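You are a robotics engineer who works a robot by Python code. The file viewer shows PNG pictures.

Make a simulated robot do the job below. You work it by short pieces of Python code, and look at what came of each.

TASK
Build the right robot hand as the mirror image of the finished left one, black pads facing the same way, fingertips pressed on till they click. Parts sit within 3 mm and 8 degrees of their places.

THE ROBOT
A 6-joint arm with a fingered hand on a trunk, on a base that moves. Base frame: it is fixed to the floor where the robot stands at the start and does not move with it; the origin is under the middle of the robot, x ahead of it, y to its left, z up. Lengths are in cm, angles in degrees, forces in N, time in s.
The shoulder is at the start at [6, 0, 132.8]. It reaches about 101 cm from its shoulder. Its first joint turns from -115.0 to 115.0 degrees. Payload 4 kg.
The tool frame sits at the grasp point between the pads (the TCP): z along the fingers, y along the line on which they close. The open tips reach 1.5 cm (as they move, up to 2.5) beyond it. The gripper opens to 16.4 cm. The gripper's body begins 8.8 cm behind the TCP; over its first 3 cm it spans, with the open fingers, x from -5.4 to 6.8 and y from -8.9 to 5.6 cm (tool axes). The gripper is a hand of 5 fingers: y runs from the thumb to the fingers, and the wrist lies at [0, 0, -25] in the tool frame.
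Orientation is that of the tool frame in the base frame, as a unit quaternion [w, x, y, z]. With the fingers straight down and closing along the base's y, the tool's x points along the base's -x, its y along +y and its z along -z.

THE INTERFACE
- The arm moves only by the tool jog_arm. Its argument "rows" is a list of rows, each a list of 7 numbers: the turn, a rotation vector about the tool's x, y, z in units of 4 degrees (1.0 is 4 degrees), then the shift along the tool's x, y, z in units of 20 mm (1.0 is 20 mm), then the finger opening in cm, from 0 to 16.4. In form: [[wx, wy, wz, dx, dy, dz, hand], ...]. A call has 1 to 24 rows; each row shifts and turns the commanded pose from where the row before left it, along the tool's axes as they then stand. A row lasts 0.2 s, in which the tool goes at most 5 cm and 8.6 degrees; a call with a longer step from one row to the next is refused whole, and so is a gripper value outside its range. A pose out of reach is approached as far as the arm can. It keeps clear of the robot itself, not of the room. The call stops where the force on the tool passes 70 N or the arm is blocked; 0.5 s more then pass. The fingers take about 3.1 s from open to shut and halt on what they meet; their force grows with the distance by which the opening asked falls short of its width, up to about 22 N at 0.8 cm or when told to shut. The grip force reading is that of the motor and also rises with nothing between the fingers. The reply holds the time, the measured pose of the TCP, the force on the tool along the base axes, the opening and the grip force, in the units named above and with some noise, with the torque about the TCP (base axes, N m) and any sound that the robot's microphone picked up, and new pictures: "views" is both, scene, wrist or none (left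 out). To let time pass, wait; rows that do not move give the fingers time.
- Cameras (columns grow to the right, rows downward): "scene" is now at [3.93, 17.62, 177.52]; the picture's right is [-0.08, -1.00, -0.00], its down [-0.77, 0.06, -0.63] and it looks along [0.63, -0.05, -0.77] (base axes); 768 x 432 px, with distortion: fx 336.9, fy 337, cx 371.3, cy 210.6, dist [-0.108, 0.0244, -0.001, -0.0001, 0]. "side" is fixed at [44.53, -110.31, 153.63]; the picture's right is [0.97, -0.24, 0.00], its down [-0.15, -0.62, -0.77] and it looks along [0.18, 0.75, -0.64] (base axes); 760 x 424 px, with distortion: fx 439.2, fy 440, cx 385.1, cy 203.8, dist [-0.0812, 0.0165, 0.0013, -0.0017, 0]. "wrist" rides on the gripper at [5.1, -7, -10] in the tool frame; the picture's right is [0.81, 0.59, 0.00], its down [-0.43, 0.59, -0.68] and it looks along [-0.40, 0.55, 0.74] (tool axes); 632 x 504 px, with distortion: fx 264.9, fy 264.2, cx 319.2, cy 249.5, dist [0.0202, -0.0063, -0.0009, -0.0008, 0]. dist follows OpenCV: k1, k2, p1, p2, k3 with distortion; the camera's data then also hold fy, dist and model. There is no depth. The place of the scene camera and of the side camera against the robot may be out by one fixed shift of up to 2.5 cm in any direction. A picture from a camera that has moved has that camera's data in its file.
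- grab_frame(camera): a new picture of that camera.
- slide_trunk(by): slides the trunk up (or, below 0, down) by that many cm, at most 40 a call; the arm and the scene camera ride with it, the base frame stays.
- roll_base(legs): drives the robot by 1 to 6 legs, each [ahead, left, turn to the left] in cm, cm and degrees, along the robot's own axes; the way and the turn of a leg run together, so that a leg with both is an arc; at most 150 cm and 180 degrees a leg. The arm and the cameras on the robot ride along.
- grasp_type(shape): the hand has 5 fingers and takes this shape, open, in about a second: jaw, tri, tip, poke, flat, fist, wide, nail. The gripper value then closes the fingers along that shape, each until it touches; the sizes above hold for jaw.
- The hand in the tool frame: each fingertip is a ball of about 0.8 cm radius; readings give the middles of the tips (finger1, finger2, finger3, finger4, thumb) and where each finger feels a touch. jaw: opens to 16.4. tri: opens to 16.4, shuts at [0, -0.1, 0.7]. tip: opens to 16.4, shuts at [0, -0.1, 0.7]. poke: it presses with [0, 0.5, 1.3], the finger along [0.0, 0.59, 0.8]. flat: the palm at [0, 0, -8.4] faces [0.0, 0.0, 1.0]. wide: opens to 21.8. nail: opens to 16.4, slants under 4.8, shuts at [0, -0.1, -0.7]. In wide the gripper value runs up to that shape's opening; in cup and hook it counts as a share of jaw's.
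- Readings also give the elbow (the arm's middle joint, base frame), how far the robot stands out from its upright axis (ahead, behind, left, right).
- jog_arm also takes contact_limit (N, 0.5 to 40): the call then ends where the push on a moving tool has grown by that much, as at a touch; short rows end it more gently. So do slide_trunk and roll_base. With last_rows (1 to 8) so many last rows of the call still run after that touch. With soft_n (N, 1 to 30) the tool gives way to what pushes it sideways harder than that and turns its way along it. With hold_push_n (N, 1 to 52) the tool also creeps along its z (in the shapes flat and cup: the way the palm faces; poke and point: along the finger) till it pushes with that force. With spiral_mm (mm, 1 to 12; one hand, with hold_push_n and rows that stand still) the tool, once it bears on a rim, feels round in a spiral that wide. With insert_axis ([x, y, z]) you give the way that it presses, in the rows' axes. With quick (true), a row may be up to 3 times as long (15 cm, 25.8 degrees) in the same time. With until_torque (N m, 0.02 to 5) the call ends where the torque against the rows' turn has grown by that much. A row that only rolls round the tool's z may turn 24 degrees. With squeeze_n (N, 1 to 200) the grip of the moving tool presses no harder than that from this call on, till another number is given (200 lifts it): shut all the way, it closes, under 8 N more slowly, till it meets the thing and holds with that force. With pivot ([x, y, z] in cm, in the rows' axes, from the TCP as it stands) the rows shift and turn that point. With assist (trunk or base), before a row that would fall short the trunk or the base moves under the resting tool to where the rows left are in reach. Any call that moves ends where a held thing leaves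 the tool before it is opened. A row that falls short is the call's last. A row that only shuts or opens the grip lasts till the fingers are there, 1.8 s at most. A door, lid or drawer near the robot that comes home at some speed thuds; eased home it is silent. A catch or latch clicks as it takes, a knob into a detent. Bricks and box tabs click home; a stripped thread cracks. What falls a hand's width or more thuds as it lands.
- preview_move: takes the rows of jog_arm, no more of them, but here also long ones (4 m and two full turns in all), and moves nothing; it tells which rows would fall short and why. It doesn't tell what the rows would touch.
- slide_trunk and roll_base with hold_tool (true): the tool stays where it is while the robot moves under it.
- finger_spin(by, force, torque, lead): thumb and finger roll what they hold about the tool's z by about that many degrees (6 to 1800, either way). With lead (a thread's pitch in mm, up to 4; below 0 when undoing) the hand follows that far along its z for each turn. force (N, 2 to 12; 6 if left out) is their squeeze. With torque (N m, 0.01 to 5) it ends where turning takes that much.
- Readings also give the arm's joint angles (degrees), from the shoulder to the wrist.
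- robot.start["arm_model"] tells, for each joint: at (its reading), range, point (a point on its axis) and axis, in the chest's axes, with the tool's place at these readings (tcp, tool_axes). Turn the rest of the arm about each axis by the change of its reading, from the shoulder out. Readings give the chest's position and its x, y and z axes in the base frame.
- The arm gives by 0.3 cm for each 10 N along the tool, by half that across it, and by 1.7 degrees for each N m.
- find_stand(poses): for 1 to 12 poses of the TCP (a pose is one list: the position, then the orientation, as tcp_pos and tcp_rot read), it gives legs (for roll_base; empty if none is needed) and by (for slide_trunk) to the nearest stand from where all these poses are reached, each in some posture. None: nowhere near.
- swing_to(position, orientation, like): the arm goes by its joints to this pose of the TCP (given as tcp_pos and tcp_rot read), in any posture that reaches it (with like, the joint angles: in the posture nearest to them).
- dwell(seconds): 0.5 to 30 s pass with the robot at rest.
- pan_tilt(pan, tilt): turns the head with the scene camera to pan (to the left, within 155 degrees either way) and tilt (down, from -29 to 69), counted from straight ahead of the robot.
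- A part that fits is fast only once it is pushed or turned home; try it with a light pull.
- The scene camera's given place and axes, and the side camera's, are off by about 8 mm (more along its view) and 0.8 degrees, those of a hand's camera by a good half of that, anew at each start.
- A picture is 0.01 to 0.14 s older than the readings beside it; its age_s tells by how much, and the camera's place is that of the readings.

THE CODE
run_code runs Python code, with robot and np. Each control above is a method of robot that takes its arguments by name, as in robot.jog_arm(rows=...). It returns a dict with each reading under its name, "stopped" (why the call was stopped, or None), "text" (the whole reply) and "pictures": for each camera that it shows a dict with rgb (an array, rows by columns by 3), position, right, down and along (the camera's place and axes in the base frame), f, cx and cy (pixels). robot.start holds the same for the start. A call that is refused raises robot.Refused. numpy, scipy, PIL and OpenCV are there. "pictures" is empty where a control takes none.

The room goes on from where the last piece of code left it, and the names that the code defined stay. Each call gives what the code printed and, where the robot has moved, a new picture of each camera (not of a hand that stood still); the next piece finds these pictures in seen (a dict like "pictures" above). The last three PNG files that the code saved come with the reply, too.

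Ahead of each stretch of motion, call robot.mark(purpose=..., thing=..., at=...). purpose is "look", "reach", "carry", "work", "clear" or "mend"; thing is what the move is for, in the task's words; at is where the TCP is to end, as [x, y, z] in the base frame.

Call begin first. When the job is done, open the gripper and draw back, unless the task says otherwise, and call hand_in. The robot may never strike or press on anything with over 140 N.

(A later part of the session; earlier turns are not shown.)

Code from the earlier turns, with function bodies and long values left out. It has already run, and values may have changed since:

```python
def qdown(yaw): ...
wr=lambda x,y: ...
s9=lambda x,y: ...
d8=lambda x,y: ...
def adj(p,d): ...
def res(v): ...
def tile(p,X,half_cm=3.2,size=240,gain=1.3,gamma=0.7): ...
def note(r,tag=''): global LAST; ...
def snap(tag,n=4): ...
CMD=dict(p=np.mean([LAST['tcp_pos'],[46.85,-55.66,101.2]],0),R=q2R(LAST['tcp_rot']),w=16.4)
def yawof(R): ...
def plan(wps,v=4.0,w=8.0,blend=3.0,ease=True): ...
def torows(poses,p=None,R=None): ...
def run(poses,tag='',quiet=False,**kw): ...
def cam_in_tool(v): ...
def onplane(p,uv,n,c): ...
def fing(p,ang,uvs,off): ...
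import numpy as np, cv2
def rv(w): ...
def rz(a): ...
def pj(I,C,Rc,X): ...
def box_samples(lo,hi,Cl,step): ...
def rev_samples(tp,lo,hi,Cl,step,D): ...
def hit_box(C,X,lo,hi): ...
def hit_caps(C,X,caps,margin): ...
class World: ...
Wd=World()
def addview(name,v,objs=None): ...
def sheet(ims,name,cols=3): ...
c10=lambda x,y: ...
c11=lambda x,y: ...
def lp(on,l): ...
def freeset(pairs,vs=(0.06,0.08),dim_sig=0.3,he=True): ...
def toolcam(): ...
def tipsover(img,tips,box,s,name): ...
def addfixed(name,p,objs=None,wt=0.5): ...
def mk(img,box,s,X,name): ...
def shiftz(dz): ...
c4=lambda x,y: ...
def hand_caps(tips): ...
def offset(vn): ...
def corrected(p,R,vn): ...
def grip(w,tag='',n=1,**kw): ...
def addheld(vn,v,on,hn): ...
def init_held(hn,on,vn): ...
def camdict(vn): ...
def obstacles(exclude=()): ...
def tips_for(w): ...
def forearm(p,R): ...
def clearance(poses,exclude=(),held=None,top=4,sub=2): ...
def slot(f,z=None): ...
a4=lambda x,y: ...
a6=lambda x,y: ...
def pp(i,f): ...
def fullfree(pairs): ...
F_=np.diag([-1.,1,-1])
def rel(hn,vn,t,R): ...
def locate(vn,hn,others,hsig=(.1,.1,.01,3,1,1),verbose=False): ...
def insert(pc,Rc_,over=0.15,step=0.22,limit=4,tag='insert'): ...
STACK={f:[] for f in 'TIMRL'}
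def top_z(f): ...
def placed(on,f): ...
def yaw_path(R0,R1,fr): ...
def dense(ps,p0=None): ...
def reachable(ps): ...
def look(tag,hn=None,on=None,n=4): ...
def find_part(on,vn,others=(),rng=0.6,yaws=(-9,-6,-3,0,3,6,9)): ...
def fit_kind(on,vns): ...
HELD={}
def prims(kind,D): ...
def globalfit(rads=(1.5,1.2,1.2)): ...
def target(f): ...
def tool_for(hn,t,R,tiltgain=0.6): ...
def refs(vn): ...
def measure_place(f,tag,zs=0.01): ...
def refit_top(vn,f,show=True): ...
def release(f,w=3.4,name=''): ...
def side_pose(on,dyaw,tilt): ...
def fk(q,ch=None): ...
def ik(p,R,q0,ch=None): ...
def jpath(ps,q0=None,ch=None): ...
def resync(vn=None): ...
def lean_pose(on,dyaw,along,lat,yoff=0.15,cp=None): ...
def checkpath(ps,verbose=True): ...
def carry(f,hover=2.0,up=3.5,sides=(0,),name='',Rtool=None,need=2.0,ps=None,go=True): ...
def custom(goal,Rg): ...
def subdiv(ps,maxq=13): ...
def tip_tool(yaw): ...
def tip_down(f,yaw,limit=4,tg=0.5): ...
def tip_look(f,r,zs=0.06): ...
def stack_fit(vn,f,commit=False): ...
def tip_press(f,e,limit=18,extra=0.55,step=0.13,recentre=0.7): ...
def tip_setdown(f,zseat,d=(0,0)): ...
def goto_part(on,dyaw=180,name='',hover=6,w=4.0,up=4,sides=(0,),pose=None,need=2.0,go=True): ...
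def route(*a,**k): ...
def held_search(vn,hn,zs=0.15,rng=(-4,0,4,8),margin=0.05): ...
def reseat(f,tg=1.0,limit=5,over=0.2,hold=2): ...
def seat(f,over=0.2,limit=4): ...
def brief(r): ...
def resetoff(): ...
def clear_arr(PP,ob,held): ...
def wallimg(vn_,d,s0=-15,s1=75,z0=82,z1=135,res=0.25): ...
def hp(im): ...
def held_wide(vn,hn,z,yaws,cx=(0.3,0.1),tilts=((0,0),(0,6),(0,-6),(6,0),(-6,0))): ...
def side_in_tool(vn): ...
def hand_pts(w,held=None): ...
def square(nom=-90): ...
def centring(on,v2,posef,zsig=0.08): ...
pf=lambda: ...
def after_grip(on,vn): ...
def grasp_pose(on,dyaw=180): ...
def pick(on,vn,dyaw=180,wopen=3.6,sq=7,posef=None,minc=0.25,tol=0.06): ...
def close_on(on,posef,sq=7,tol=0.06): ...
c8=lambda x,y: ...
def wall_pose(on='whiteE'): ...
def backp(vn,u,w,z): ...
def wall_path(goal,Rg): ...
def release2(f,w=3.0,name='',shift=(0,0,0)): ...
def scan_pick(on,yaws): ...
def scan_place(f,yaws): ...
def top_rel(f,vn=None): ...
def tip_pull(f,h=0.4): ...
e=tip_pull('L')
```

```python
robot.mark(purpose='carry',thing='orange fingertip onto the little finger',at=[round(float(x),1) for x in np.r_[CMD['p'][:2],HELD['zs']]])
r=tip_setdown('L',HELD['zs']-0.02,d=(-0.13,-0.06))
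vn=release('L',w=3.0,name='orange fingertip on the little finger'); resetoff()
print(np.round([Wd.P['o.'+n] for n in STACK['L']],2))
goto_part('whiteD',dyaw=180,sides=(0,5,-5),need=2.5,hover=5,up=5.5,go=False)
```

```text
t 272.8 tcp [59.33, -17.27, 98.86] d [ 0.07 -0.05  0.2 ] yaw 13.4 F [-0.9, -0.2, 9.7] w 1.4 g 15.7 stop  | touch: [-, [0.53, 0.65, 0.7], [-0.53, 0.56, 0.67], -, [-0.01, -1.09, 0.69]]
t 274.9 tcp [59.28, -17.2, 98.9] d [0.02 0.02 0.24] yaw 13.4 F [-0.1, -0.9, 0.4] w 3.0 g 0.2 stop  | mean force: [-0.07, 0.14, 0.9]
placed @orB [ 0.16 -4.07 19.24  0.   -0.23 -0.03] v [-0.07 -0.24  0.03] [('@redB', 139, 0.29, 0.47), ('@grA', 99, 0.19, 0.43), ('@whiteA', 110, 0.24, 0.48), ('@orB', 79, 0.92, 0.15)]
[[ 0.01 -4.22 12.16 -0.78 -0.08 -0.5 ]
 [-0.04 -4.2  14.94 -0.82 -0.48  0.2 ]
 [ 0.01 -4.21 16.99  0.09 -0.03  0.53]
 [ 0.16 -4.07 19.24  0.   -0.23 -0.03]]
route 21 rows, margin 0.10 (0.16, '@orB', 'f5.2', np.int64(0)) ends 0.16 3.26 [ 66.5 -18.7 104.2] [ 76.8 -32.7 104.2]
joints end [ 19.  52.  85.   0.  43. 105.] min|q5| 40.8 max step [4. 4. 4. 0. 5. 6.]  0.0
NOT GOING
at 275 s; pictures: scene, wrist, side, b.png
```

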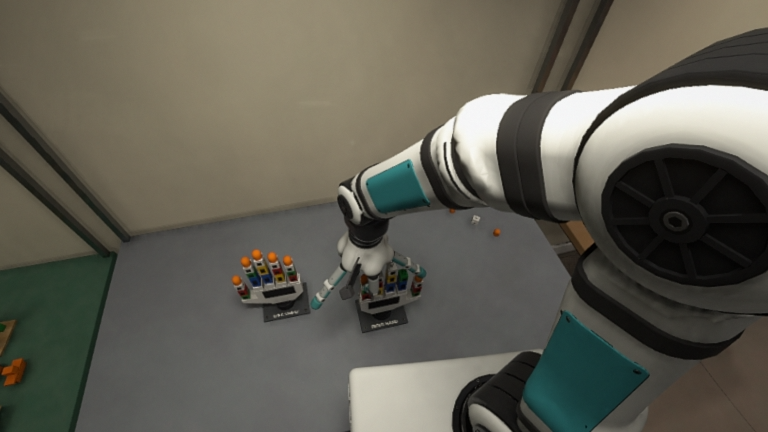

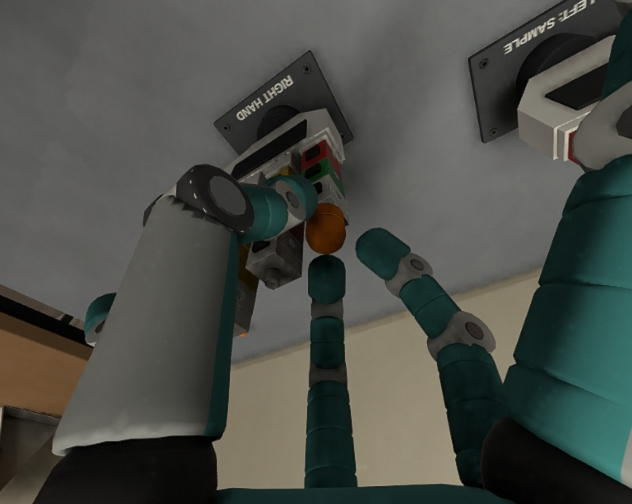

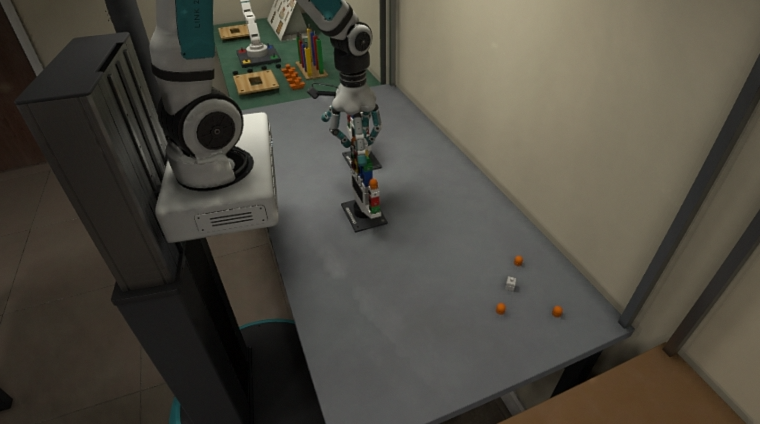

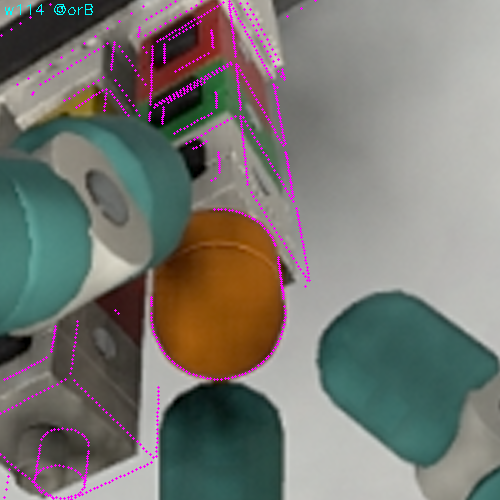

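```python
Wd.P['v.'+vn][:]=0; Wd.P['o.@orB'][:]=[0.0,-4.2,19.23,0,0,0]
Wd.P['o.@redB'][:]=[0.01,-4.21,12.16,-0.8,0,0]; Wd.P['o.@grA'][:]=[0.0,-4.2,14.94,-0.8,0,0]; Wd.P['o.@whiteA'][:]=[0.01,-4.21,16.99,0,0,0]
print(locate(vn,None,[o for o in refs(vn) if o not in STACK['L']]),np.round(Wd.P['v.'+vn],2)); refit_top(vn,'L'); print(np.round([Wd.P['o.'+n] for n in STACK['L']],2))
vn=goto_part('whiteD',dyaw=180,name='white segment for the index finger',sides=(0,5,-5),need=2.5,hover=5,up=5.5)
```

```text
[('w114', 'palm', 254, 0.85, 0.16), ('w114', '@yelA', 27, 0.85, 0.27), ('w114', '@redA', 4, 0.75, 0.6), ('w114', '@yelB', 7, 0.71, 0.47), ('w114', '@whiteB', 200, 0.72, 0.27), ('w114', '@whiteE', 26, 0.31, 0.72)] [ 0.11 -0.03  0.06  0.06 -0.04 -0.03]
placed @orB [-0.05 -4.24 19.26  0.   -0.14 -0.11] v [ 0.11 -0.04  0.04] [('@redB', 134, 0.88, 0.16), ('@grA', 101, 0.89, 0.19), ('@whiteA', 91, 0.7, 0.18), ('@orB', 79, 0.92, 0.16)]
[[-0.   -4.22 12.16 -0.09 -0.02  0.02]
 [-0.05 -4.23 14.94 -0.01  0.01  0.01]
 [-0.04 -4.24 16.99  0.46 -0.   -0.  ]
 [-0.05 -4.24 19.26  0.   -0.14 -0.11]]
route 21 rows, margin 0.10 (0.25, '@orB', 'f2.2', np.int64(0)) ends 0.25 3.26 [ 66.5 -18.7 104.2] [ 76.8 -32.7 104.2]
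joints end [ 19.  52.  85.   0.  43. 105.] min|q5| 40.8 max step [4. 4. 4. 0. 5. 6.]  0.0
t 280.1 tcp [86.42, -54.04, 84.89] d [ 0.14  0.01 -0.05] yaw -123.7 F [1.1, -0.4, -0.3] w 3.97 g 0.1 stop  | 
whiteD [ 86.47 -53.83  56.78] moved [0.09 0.07 0.44] [('w115', 'whiteD', 187, 0.86, 0.19)]
at 280 s; pictures: scene, wrist, side, b.png, a.png
```

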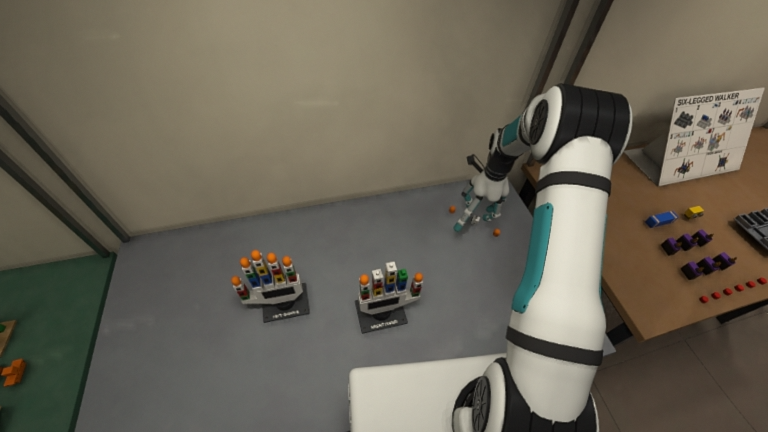

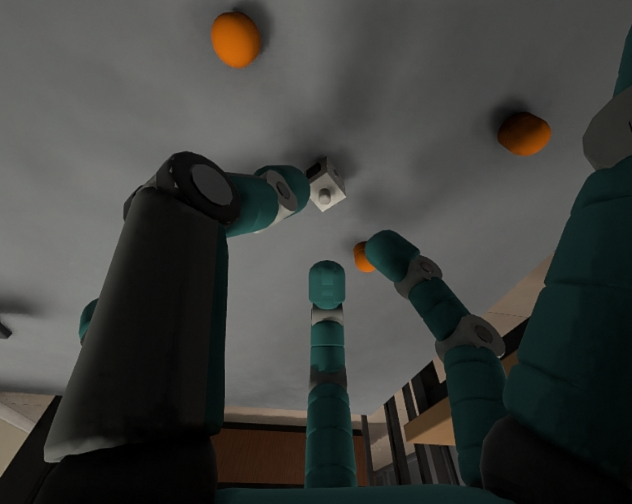

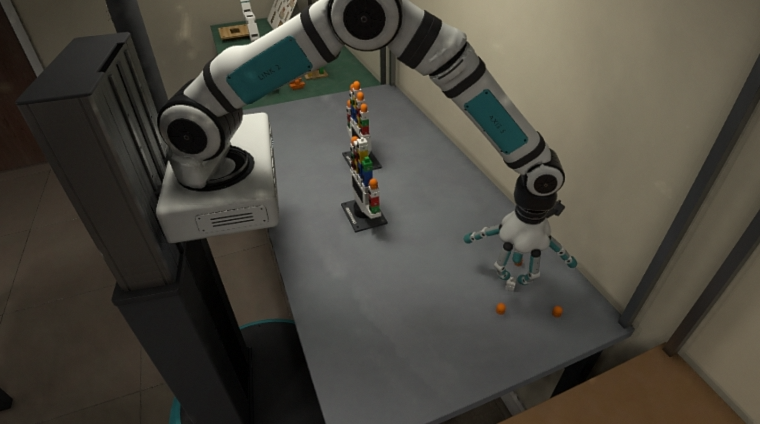

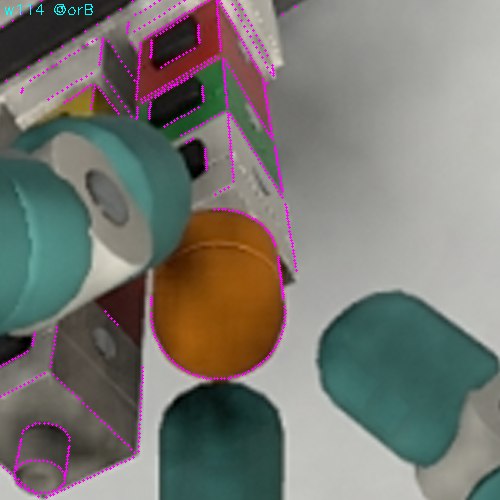

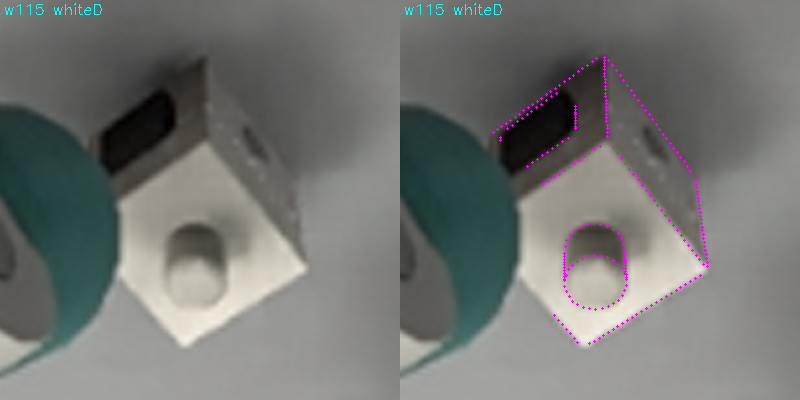

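```python
hn=pick('whiteD',vn,tol=0.05); resetoff(); print(LAST['fingertips'])
if hn and square(): vn=carry('I',name='white segment onto the index finger',sides=(0,5,-5),need=2.5,hover=1.8,go=False)
```

```text
down clearance ('orC', (2.12, 'f5.1', 3))
joints end [ 18.  57.  83.  -0.  40. 105.] min|q5| 39.7 max step [0. 2. 1. 0. 1. 0.]  0.0
whiteD [ 86.39 -53.84  56.58] moved [-0.08 -0.   -0.2 ] [('w116', 'whiteD', 251, 0.86, 0.2)]
centring (tool x,y,z) [-0.08  0.02  0.12] yaw -0.1 (250, 0.94, 0.17) tips [[1.46, 2.09, 0.72], [-1.4, 2.11, 0.58]] [-0.09, -2.64, 0.68]
whiteD [ 86.39 -53.75  56.8 ] moved [0.08 0.12 0.22] [('w117', 'whiteD', 246, 0.94, 0.18)]
centring (tool x,y,z) [-0.1  -0.04  0.16] yaw 0.0 (246, 0.95, 0.18) tips [[1.46, 2.09, 0.72], [-1.4, 2.11, 0.58]] [-0.09, -2.64, 0.68]
whiteD [ 86.43 -53.77  56.75] moved [ 0.05 -0.01 -0.1 ] [('w118', 'whiteD', 248, 0.87, 0.18)]
centring (tool x,y,z) [ 0.02 -0.11  0.14] yaw -0.1 (246, 0.92, 0.18) tips [[1.46, 2.09, 0.72], [-1.4, 2.11, 0.58]] [-0.09, -2.64, 0.68]
t 283.7 tcp [86.14, -54.02, 79.99] d [ 0.01 -0.08 -0.08] yaw -123.2 F [-0.9, 0.9, 1.5] w 2.32 g 4.9 stop  | mean force: [-0.12, 0.02, 0.0] | touch: [-, [1.06, 0.88, 0.65], [-0.72, 1.01, 0.65], -, [-0.03, -1.26, 0.69]]
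expected [ -0.02  -0.27  -2.14 -90.09   0.08   0.02] held [ -0.06   0.08  -2.07 -86.38   1.25   0.23] (205, 0.94, 0.08)
[[9.92, -3.26, 0.13], [1.1, 1.57, 0.62], [-1.08, 1.54, 0.63], [-10.35, -3.4, -0.29], [0.02, -1.76, 0.54]]
route 20 rows, margin 0.10 (0.26, '@whiteE', 'f2.2', np.int64(19)) ends 0.07 0.26 [ 73.1 -39.8 105.2] [ 63.3 -29.  105.2]
seat clearance [('@yelB', 0.23, 'f2.2', 0), ('@whiteE', 0.3, 'f2.2', 0), ('@grC', 0.4, 'f2.2', 0)]
joints end [-16.  -2. 140.   0.  43.  12.] min|q5| 40.6 max step [4. 4. 5. 0. 3. 7.]  0.0
NOT GOING
at 284 s; pictures: scene, wrist, side, b.png
```

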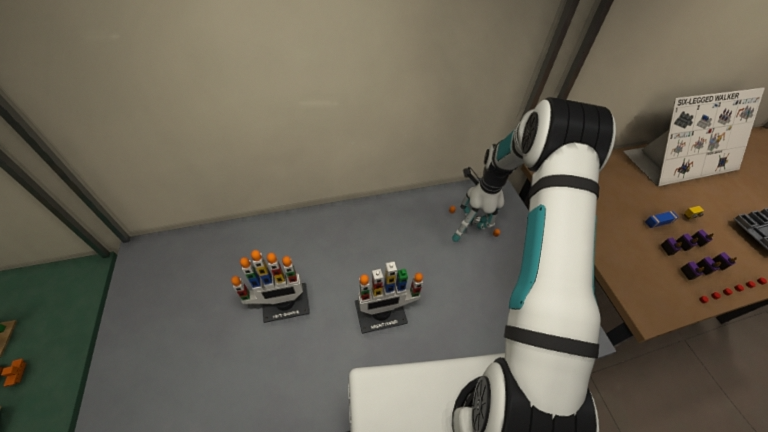

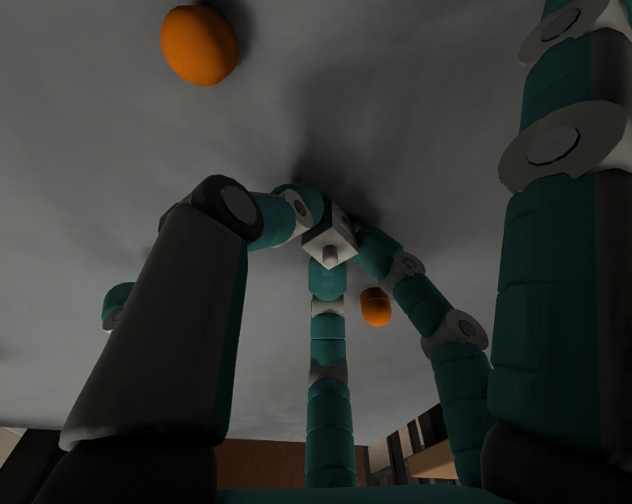

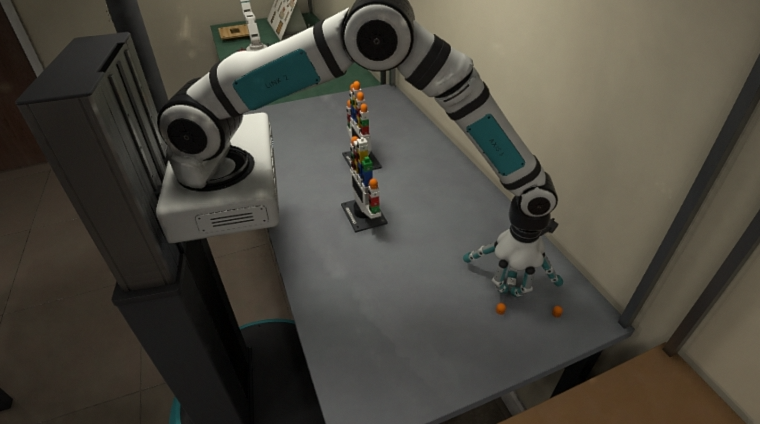

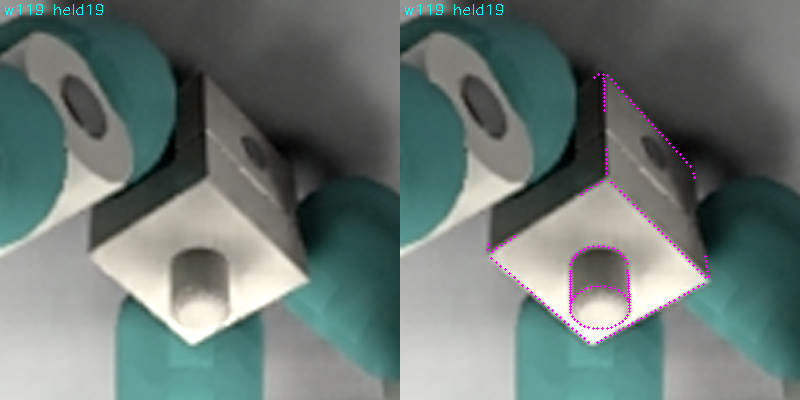

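```python
v2=look('held',hn); L=Wd.fit([(v2,hn)],{'o.'+hn:(None,[.3,.3,.04,10,2,2])},rads=(3,2.5,1.5,1.2),margin=0.1,verbose=False); print(L,np.round(Wd.P['o.'+hn],2))
if L[0][3]>0.7 and abs(Wd.P['o.'+hn][3]+90)<7:
    vn=carry('I',name='white segment onto the index finger',sides=(0,5,-5),need=2.5,hover=2.0); print(LAST['fingertips'])
else: sheet([Wd.show(v2,[hn],size=400,half=52,centre=(330,232),gain=1.7,draw=d) for d in (0,1)],'b.png',2)
```

```text
[('w120', 'held19', 205, 0.95, 0.09)] [ -0.07   0.06  -2.04 -86.45   1.19   0.11]
route 20 rows, margin 0.10 (0.28, '@whiteE', 'f2.2', np.int64(19)) ends 0.07 0.28 [ 73.1 -39.8 105.4] [ 63.3 -29.  105.4]
seat clearance [('@yelB', 0.25, 'f2.2', 0), ('@whiteE', 0.33, 'f2.2', 0), ('@grC', 0.41, 'f2.2', 0)]
joints end [-16.  -2. 140.   0.  43.  12.] min|q5| 40.6 max step [4. 4. 5. 0. 3. 7.]  0.0
t 288.8 tcp [60.19, -25.75, 101.18] d [ 0.02 -0.14 -0.18] yaw 3.9 F [-0.4, 0.5, -0.5] w 2.2 g 4.2 stop  | touch: [-, [1.13, 0.85, 0.8], [-0.65, 1.15, 0.55], -, [-0.05, -1.13, 0.76]]
w121 v [ 0.02  0.09  0.09  0.03 -0.04 -0.01] held [ -0.1    0.05  -2.03 -85.35   1.16  -1.16] REL (array([-0.11,  0.03,  1.82]), array([1.2, 0.4, 1. ])) [('palm', 328, 0.81, 0.19), ('@grB', 44, 0.8, 0.2), ('@redC', 84, 0.86, 0.31), ('@whiteC', 47, 0.87, 0.3), ('@blueA', 117, 0.76, 0.19), ('@redB', 112, 0.92, 0.2), ('@yelA', 102, 0.65, 0.29), ('@grC', 121, 0.79, 0.29), ('@grA', 103, 0.91, 0.33), ('@blueB', 164, 0.84, 0.21), ('@whiteA', 134, 0.8, 0.3), ('@redA', 109, 0.79, 0.33), ('@yelB', 144, 0.69, 0.33), ('@whiteB', 230, 0.72, 0.33), ('@whiteE', 304, 0.77, 0.32), ('@orB', 93, 0.73, 0.29), ('held19', 205, 0.88, 0.18)]
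[[9.71, -3.17, 0.17], [1.07, 1.61, 0.67], [-1.08, 1.54, 0.63], [-9.26, -2.97, 0.31], [0.08, -1.78, 0.73]]
at 289 s; pictures: scene, wrist, side, a.png
```

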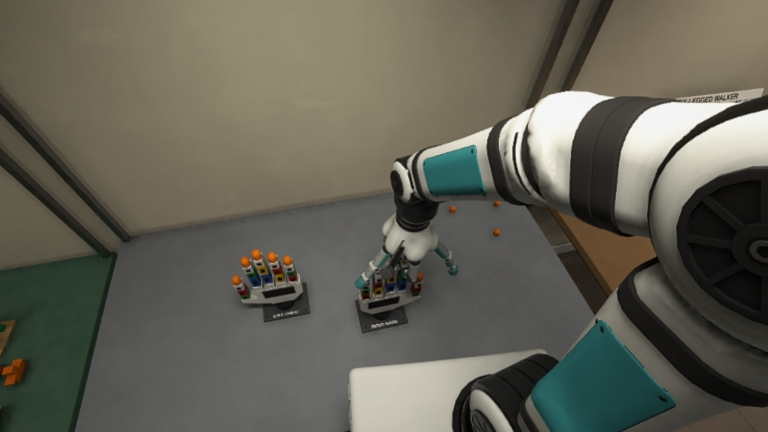

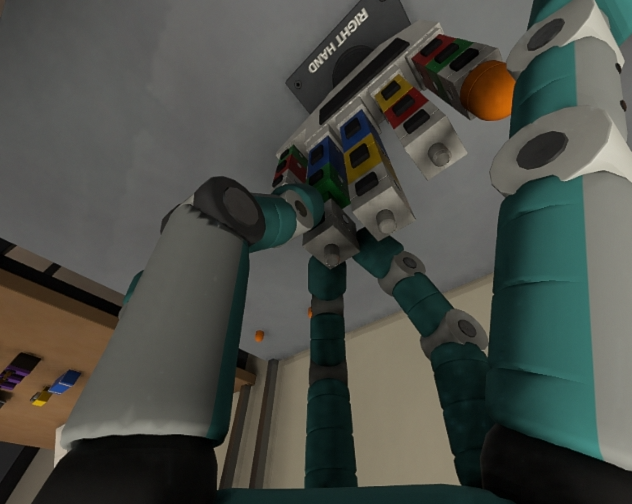

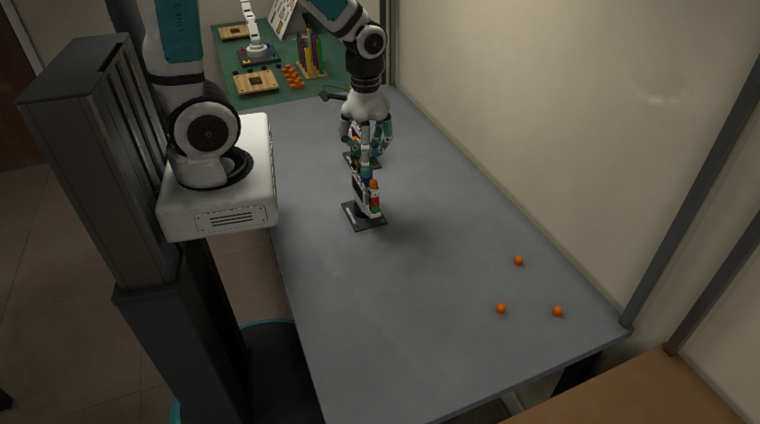

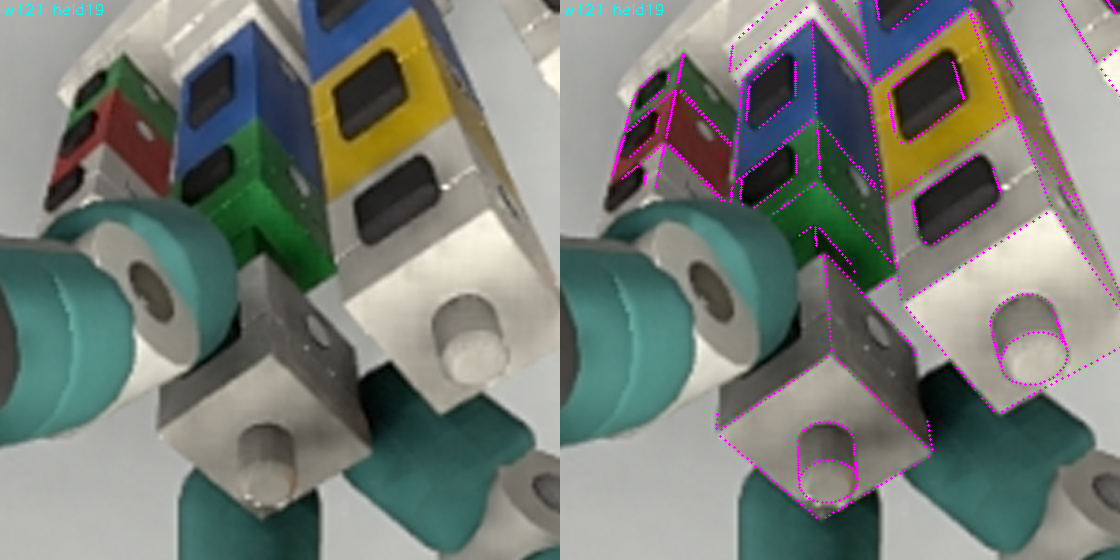

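```python
t,R=target('I'); pt,Rt=tool_for(hn,t,R,0.75); print([(x[0],)+x[1][:2] for x in clearance([(pt,Rt,w) for w in (2.2,3.0,3.3)],top=5,sub=1)])
e=seat('I'); print(e)
```

```text
[('@orB', 0.29, 'f1.2'), ('@yelB', 0.34, 'f2.2'), ('@grC', 0.39, 'f2.2'), ('@whiteE', 0.41, 'f2.2'), ('@whiteA', 1.24, 'f1.2')]
t 291.3 tcp [60.13, -25.73, 99.19] d [ 0.07 -0.1  -0.15] yaw 2.8 F [0.1, -0.1, 2.4] w 2.19 g 7.2 stop  | touch: [-, [0.98, 0.94, 0.76], [-0.69, 1.16, 0.56], -, [0.01, -1.18, 0.63]]
w122 v [-0.05  0.01  0.09  0.08 -0.04 -0.05] held [ -0.09   0.1   -1.99 -85.37   1.21  -1.14] REL (array([-0.02,  0.  , -0.04]), array([ 0.3,  0.8, -0.1])) [('palm', 356, 0.79, 0.2), ('@grB', 62, 0.76, 0.3), ('@redC', 50, 0.86, 0.42), ('@blueA', 125, 0.82, 0.2), ('@redB', 133, 0.9, 0.2), ('@yelA', 108, 0.73, 0.29), ('@grC', 54, 0.76, 0.17), ('@grA', 112, 0.94, 0.21), ('@blueB', 172, 0.84, 0.29), ('@whiteA', 150, 0.81, 0.2), ('@redA', 118, 0.77, 0.42), ('@yelB', 156, 0.58, 0.44), ('@whiteB', 255, 0.78, 0.41), ('@whiteE', 325, 0.72, 0.31), ('@orB', 74, 0.62, 0.23), ('held19', 171, 0.82, 0.18)]
(array([-0.02,  0.  , -0.04]), array([ 0.3,  0.8, -0.1]))
at 291 s; pictures: scene, wrist, side, a.png
```

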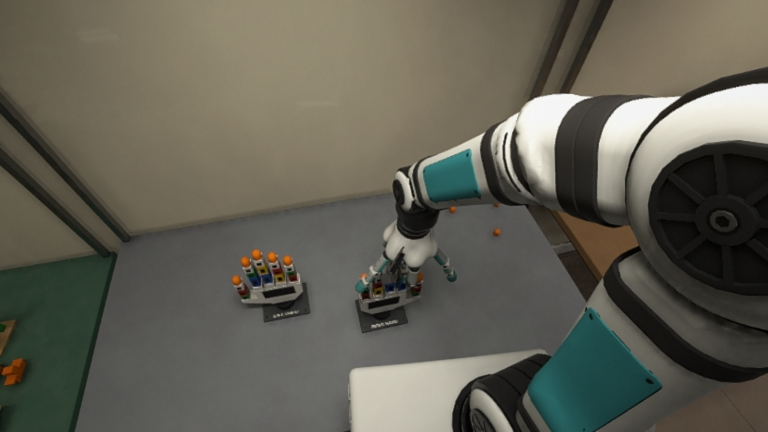

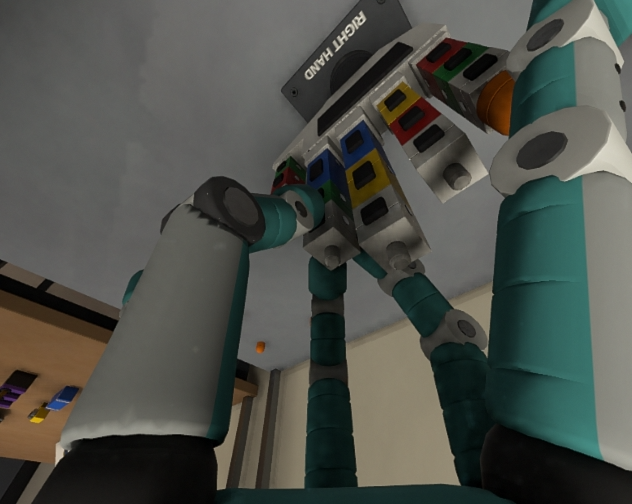

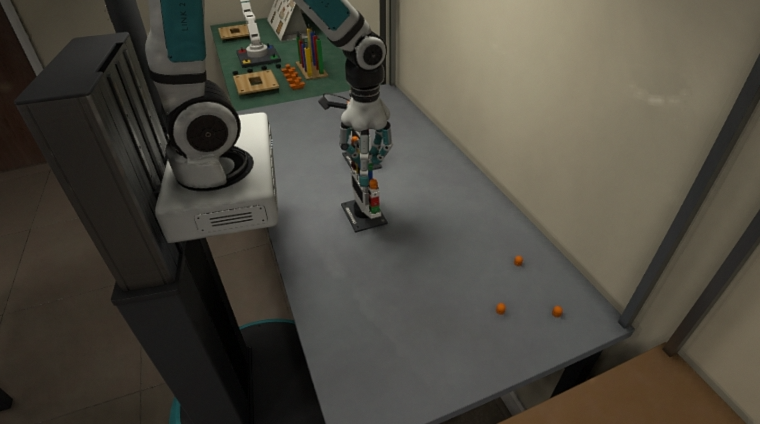

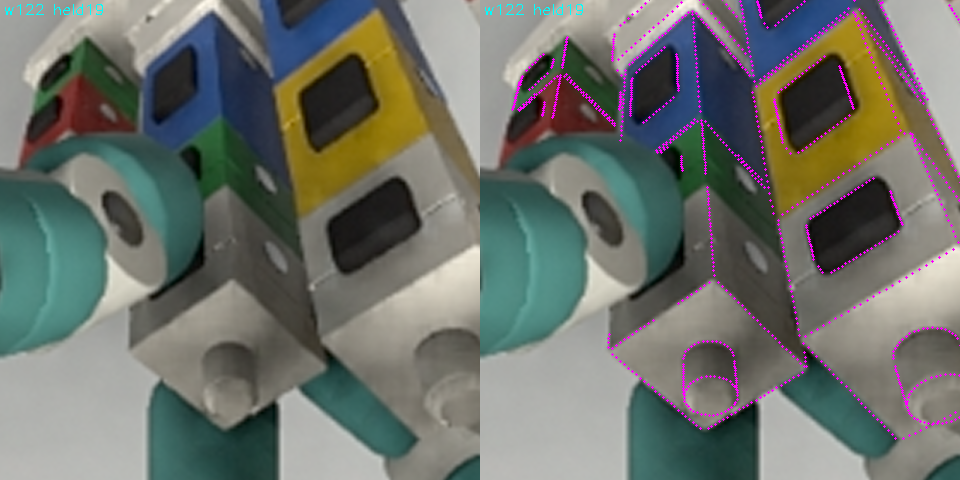

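```python
vn=release('I',w=3.3,name='white segment on the index finger'); resetoff()
for f in 'RIM': print(f,scan_place(f,list(range(-40,46,5))))
for on in ('orC','orD','orE'): print(on,scan_pick(on,range(-40,61,10)))
```

```text
t 292.8 tcp [60.23, -25.72, 99.18] d [ 0.17 -0.09 -0.16] yaw 2.8 F [-0.1, -1.0, 0.6] w 3.29 g 0.2 stop  | mean force: [0.04, -0.2, 0.83]
placed @whiteD [ 0.04  4.18 19.42  0.37  0.12  0.44] v [-0.03 -0.01  0.  ] [('@blueA', 115, 0.85, 0.08), ('@grC', 56, 0.82, 0.2), ('@whiteD', 238, 0.89, 0.18)]
R [(-40, '@whiteE', -1.41, 'f3.2'), (-35, '@whiteE', -1.34, 'f3.2'), (-30, '@whiteE', -1.11, 'f3.2'), (-25, '@whiteE', -0.99, 'f3.2'), (-20, '@whiteE', -0.85, 'f3.2'), (-15, '@whiteE', -0.69, 'f3.2'), (-10, '@whiteE', -0.5, 'f3.2'), (-5, '@whiteE', -0.3, 'f3.2'), (0, '@whiteE', -0.11, 'f3.2'), (5, '@whiteE', 0.08, 'f3.2'), (10, '@whiteE', 0.27, 'f3.2'), (15, '@whiteE', 0.43, 'f3.2'), (20, '@orB', 0.53, 'f2.2'), (25, '@orB', 0.47, 'f2.2'), (30, '@orB', 0.44, 'f2.2'), (35, '@orB', 0.41, 'f2.2'), (40, '@whiteE', 0.31, 'f5.2'), (45, '@whiteE', 0.15, 'f5.2')]
I [(-40, '@whiteE', -0.27, 'f5.2'), (-35, '@whiteE', -0.09, 'f5.2'), (-30, '@whiteE', 0.07, 'f5.2'), (-25, '@whiteE', 0.24, 'f5.2'), (-20, '@whiteE', 0.4, 'f5.2'), (-15, '@whiteE', 0.57, 'f5.2'), (-10, '@whiteE', 0.64, 'f2.2'), (-5, '@whiteE', 0.48, 'f2.2'), (0, '@whiteE', 0.32, 'f2.2'), (5, '@whiteE', 0.15, 'f2.2'), (10, '@whiteE', -0.01, 'f2.2'), (15, '@whiteE', -0.18, 'f2.2'), (20, '@whiteE', -0.35, 'f2.2'), (25, '@whiteE', -0.52, 'f2.2'), (30, '@whiteE', -0.69, 'f2.2'), (35, '@whiteE', -0.86, 'f2.2'), (40, '@whiteE', -1.04, 'f2.2'), (45, '@whiteE', -1.17, 'f2.2')]
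M [(-40, '@whiteD', 1.45, 'f3.2'), (-35, '@whiteD', 1.46, 'f3.2'), (-30, '@whiteD', 1.49, 'f3.2'), (-25, '@whiteD', 1.53, 'f3.2'), (-20, '@whiteD', 1.59, 'f3.2'), (-15, '@whiteD', 1.67, 'f3.2'), (-10, '@whiteD', 1.75, 'f3.2'), (-5, '@whiteD', 1.83, 'f3.2'), (0, '@whiteD', 1.92, 'f3.2'), (5, '@whiteD', 2.02, 'f3.2'), (10, '@whiteD', 2.12, 'f3.2'), (15, '@whiteB', 2.08, 'f2.2'), (20, '@whiteB', 1.99, 'f2.2'), (25, '@whiteB', 1.89, 'f2.2'), (30, '@whiteB', 1.81, 'f2.2'), (35, '@whiteB', 1.73, 'f2.2'), (40, '@whiteB', 1.67, 'f2.2'), (45, '@whiteB', 1.63, 'f2.2')]
orC [(-40, 'orD', 3.63), (-30, 'orD', 2.03), (-20, 'orD', 1.52), (-10, 'orD', 2.79), (0, 'orE', 4.41), (10, 'orE', 2.67), (20, 'orE', 1.9), (30, 'orE', 2.15), (40, 'orE', 3.35), (50, 'orE', 5.21), (60, 'wall', 5.73)]
orD [(-40, 'orC', 3.89), (-30, 'orE', 5.67), (-20, 'orE', 6.36), (-10, 'orE', 6.19), (0, 'orE', 5.61), (10, 'orE', 5.17), (20, 'orE', 5.0), (30, 'orE', 5.14), (40, 'orE', 5.56), (50, 'orE', 5.51), (60, 'orE', 3.75)]
orE [(-40, 'orC', 5.19), (-30, 'orC', 3.3), (-20, 'orC', 2.01), (-10, 'orC', 2.0), (0, 'orC', 2.75), (10, 'orC', 4.43), (20, 'orD', 4.47), (30, 'orD', 2.67), (40, 'orD', 0.92), (50, 'orD', -0.12), (60, 'orD', -0.11)]
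at 293 s; pictures: scene, wrist, side, b.png
```

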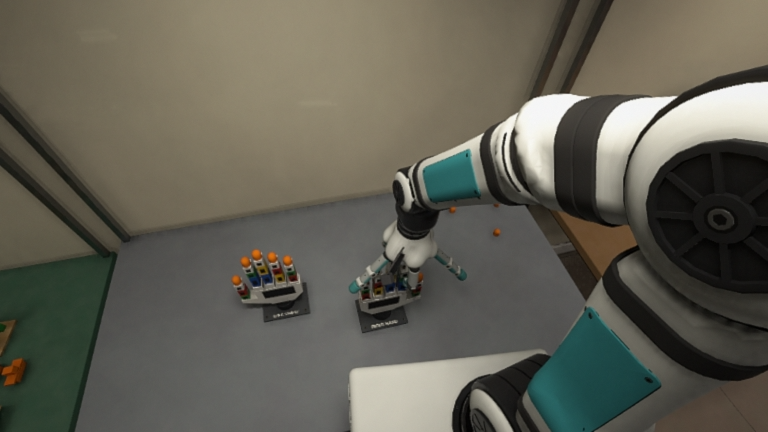

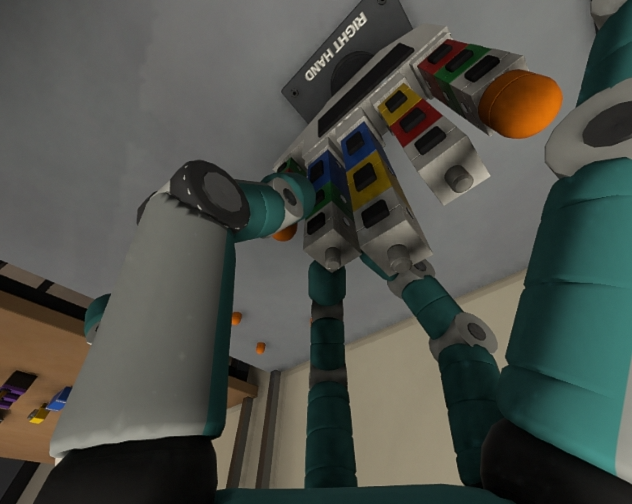

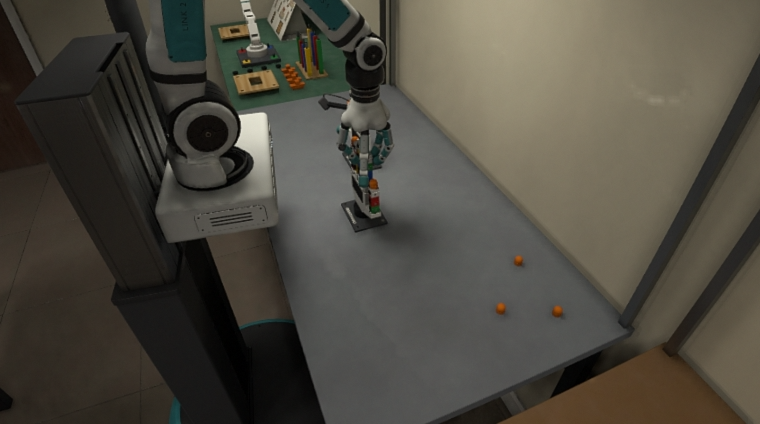

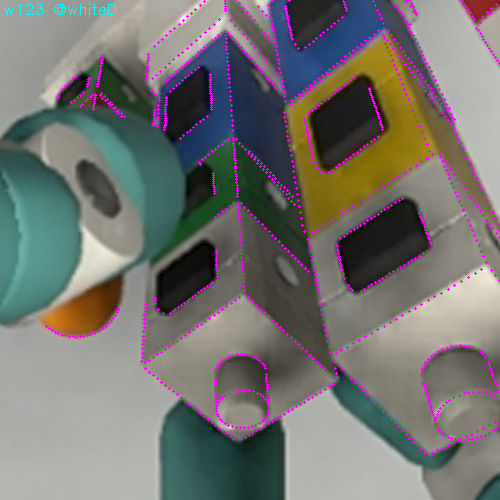

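```python
vn=goto_part('orD',dyaw=-4,name='orange fingertip for the index finger',sides=(0,5,-5),need=2.5,hover=5,up=5.5)
if vn and abs(Wd.P['o.orD'][0]-81.4)<0.6:
    hn=pick('orD',vn,dyaw=-4,wopen=3.4,sq=16); resetoff()
    if hn and HELD['ok']: vn=carry('I',Rtool=tip_tool(-8),hover=1.8,name='orange fingertip onto the index finger',sides=(0,5,-5),need=2.5)
```

```text
route 16 rows, margin 0.10 (0.18, '@whiteD', 'f2.2', np.int64(0)) ends 0.18 3.41 [ 62.6 -29.7 104.8] [ 70.7 -42.5 104.8]
joints end [ 25.  49.  91.   0.  40. -21.] min|q5| 39.8 max step [6. 5. 5. 0. 5. 5.]  0.0
t 297.1 tcp [81.72, -59.37, 84.49] d [ 0.29  0.   -0.21] yaw -4.0 F [0.1, 0.4, 0.4] w 4.04 g 0.0 stop  | 
orD [ 81.48 -59.3    0.  ] moved [0.04 0.07 0.  ] [('w124', 'orD', 59, 1.0, 0.08)]
down clearance ('orE', (6.13, 'f3.0', 3))
joints end [ 25.  54.  90.  -0.  36. -21.] min|q5| 35.9 max step [0. 2. 1. 1. 1. 0.]  0.0
orD [ 81.33 -59.31   0.  ] moved [-0.15 -0.01  0.  ] [('w125', 'orD', 91, 0.75, 0.15)]
centring (tool x,y,z) [ 0.02  0.08 -0.01] yaw 0.0 (92, 0.93, 0.2) tips [[1.41, 1.92, 0.56], [-1.43, 1.94, 0.57]] [0.0, -2.42, 0.59]
t 299.9 tcp [81.2, -59.29, 79.85] d [ 0.04  0.11 -0.  ] yaw -4.1 F [0.3, -0.3, -0.4] w 1.42 g 16.4 stop  | mean force: [-0.11, -0.19, 0.46] | touch: [-, [0.58, 0.8, 0.68], [-0.54, 0.82, 0.83], -, [0.04, -0.8, 0.63]]
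expected [-0.03  0.07 -1.75 94.02 -0.09  0.29] held [-0.02  0.02 -1.73 94.02 -1.43  2.77] (63, 0.83, 0.28)
route 17 rows, margin 0.10 (0.71, '@whiteE', 'held', np.int64(16)) ends 0.10 0.71 [ 70.6 -42.4 107.1] [ 62.6 -29.6 107.1]
seat clearance [('@whiteD', 0.4, 'f3.2', 0), ('@orB', 0.43, 'f1.2', 0), ('@whiteE', 0.56, 'f2.2', 0)]
joints end [-18.  -5. 139.  -2.  46.  26.] min|q5| 37.1 max step [6. 6. 5. 0. 3. 6.]  0.0
t 304.4 tcp [60.2, -25.56, 102.95] d [ 0.09 -0.07 -0.13] yaw -8.2 F [0.5, -0.6, -0.1] w 1.42 g 15.9 stop  | touch: [-, [0.57, 0.79, 0.66], [-0.63, 0.89, 0.86], -, [0.0, -0.8, 0.65]]
w127 v [ 0.01  0.06  0.03  0.03 -0.02 -0.  ] held [-0.04  0.03 -1.73 94.02 -2.3   2.72] REL (array([-0.12, -0.05,  1.67]), array([ -1.7,   3.1, 167.5])) [('palm', 299, 0.79, 0.3), ('@grB', 34, 0.85, 0.3), ('@redC', 57, 0.81, 0.33), ('@whiteC', 54, 0.7, 0.42), ('@blueA', 99, 0.87, 0.17), ('@orA', 14, 1.0, 0.2), ('@redB', 77, 0.91, 0.19), ('@yelA', 96, 0.88, 0.2), ('@grC', 68, 0.75, 0.17), ('@grA', 87, 0.87, 0.25), ('@blueB', 156, 0.78, 0.3), ('@whiteA', 119, 0.67, 0.3), ('@redA', 99, 0.83, 0.32), ('@yelB', 139, 0.68, 0.45), ('@whiteB', 258, 0.79, 0.33), ('@whiteE', 282, 0.9, 0.3), ('@orB', 88, 0.98, 0.19), ('@whiteD', 115, 0.84, 0.2), ('held20', 41, 1.0, 0.16)]
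at 304 s; pictures: scene, wrist, side, b.png, a.png
```

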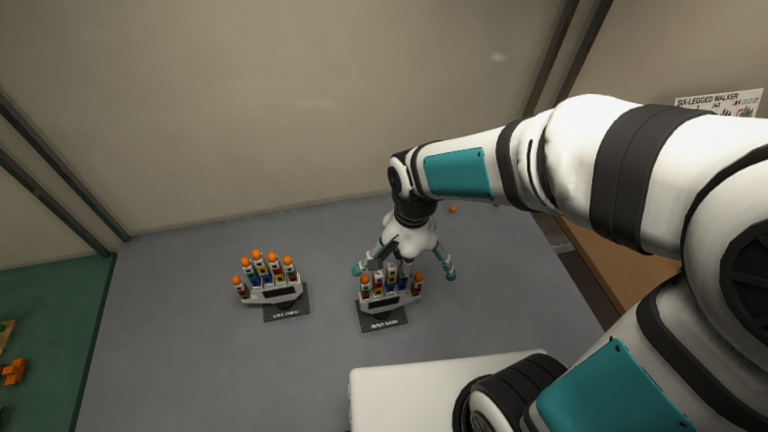

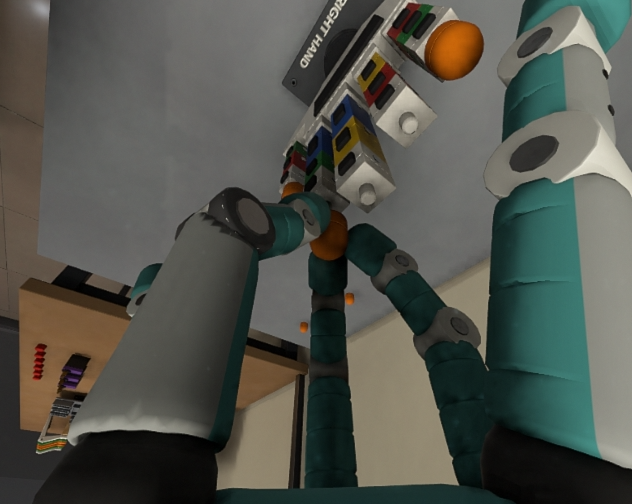

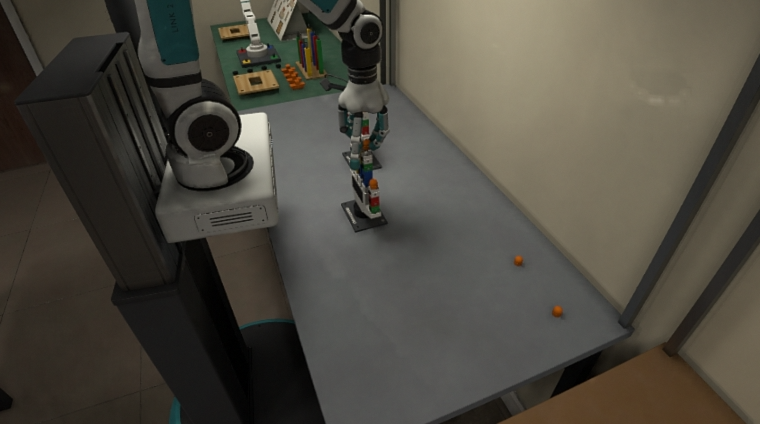

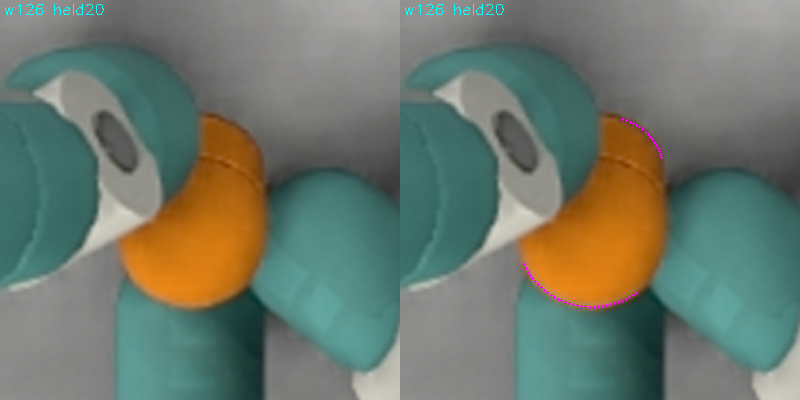

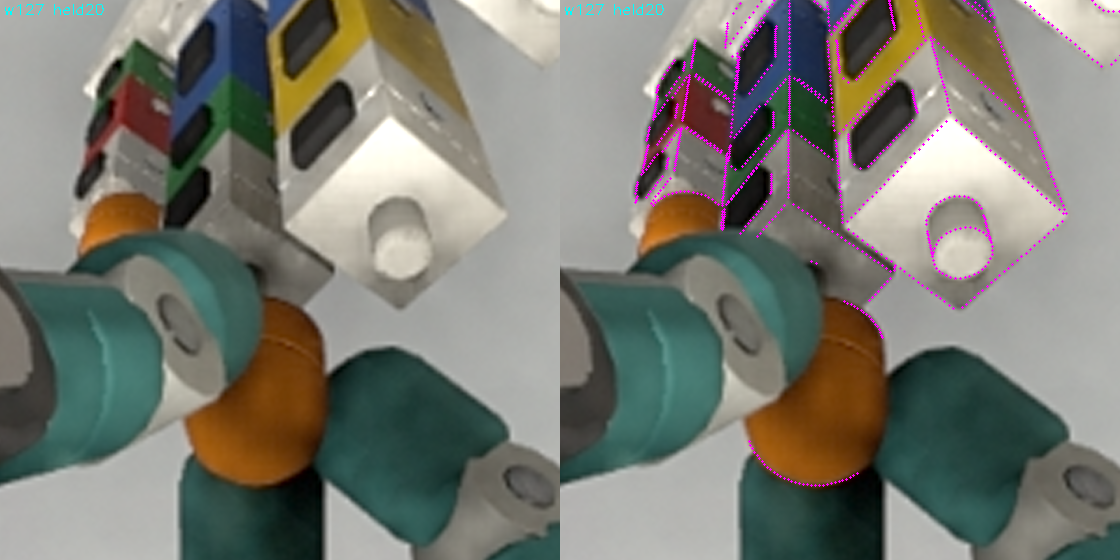

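```python
def tip_clear(f,yaw,tg=0.5):
    t,R=target(f); o=Wd.P['o.'+HELD['hn']]; Rt=qdown(yaw)@F_@rv([o[4]*tg,o[5]*tg,0]).T@F_; pt=t-Rt@F_@o[:3]
    c=[(x[0],)+x[1][:2] for x in clearance([(pt+[0,0,h],Rt,w) for w in (2.2,3.0) for h in (-0.1,1)],exclude=STACK[f],top=4,sub=1)]; print(c); return c[0][1]
if tip_clear('I',-8)>0.1:
    e=tip_down('I',-8); top_rel('I')
```

```text
[('@orB', 0.25, 'f1.2'), ('@whiteE', 0.55, 'f2.2'), ('@yelB', 1.04, 'f2.2'), ('@whiteA', 1.7, 'f1.2')]
t 306.5 tcp [60.15, -25.62, 101.98] d [ 0.16 -0.08  0.72] yaw -7.7 F [0.1, -0.4, 0.8] w 1.43 g 16.5 stop stopped in row 8: the force on the tool chang | touch: [-, [0.63, 0.78, 0.71], [-0.6, 0.84, 0.82], -, [0.01, -0.84, 0.75]]
w128 [-0.03 -0.02 -1.7  94.02 -3.41  3.76] REL (array([ 0.07, -0.05,  0.67]), array([ -3.2,   4. , 167.9])) [('w128', 'held20', 61, 0.92, 0.19)] tool z over seat 0.65
0 (78, 0.79, 0.19) white moved [-0.    0.01  0.   -0.1   0.25  0.37] tip rel [ 0.05 -0.05  0.66]
0.2 (78, 0.76, 0.15) white moved [ 0.05 -0.05  0.16 -0.35  0.22  0.43] tip rel [-0.    0.02  0.51]
0.4 (79, 0.82, 0.24) white moved [ 0.1  -0.13  0.33  0.44  0.95  0.54] tip rel [-0.05  0.12  0.34]
at 306 s; pictures: scene, wrist, side, a.png
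```

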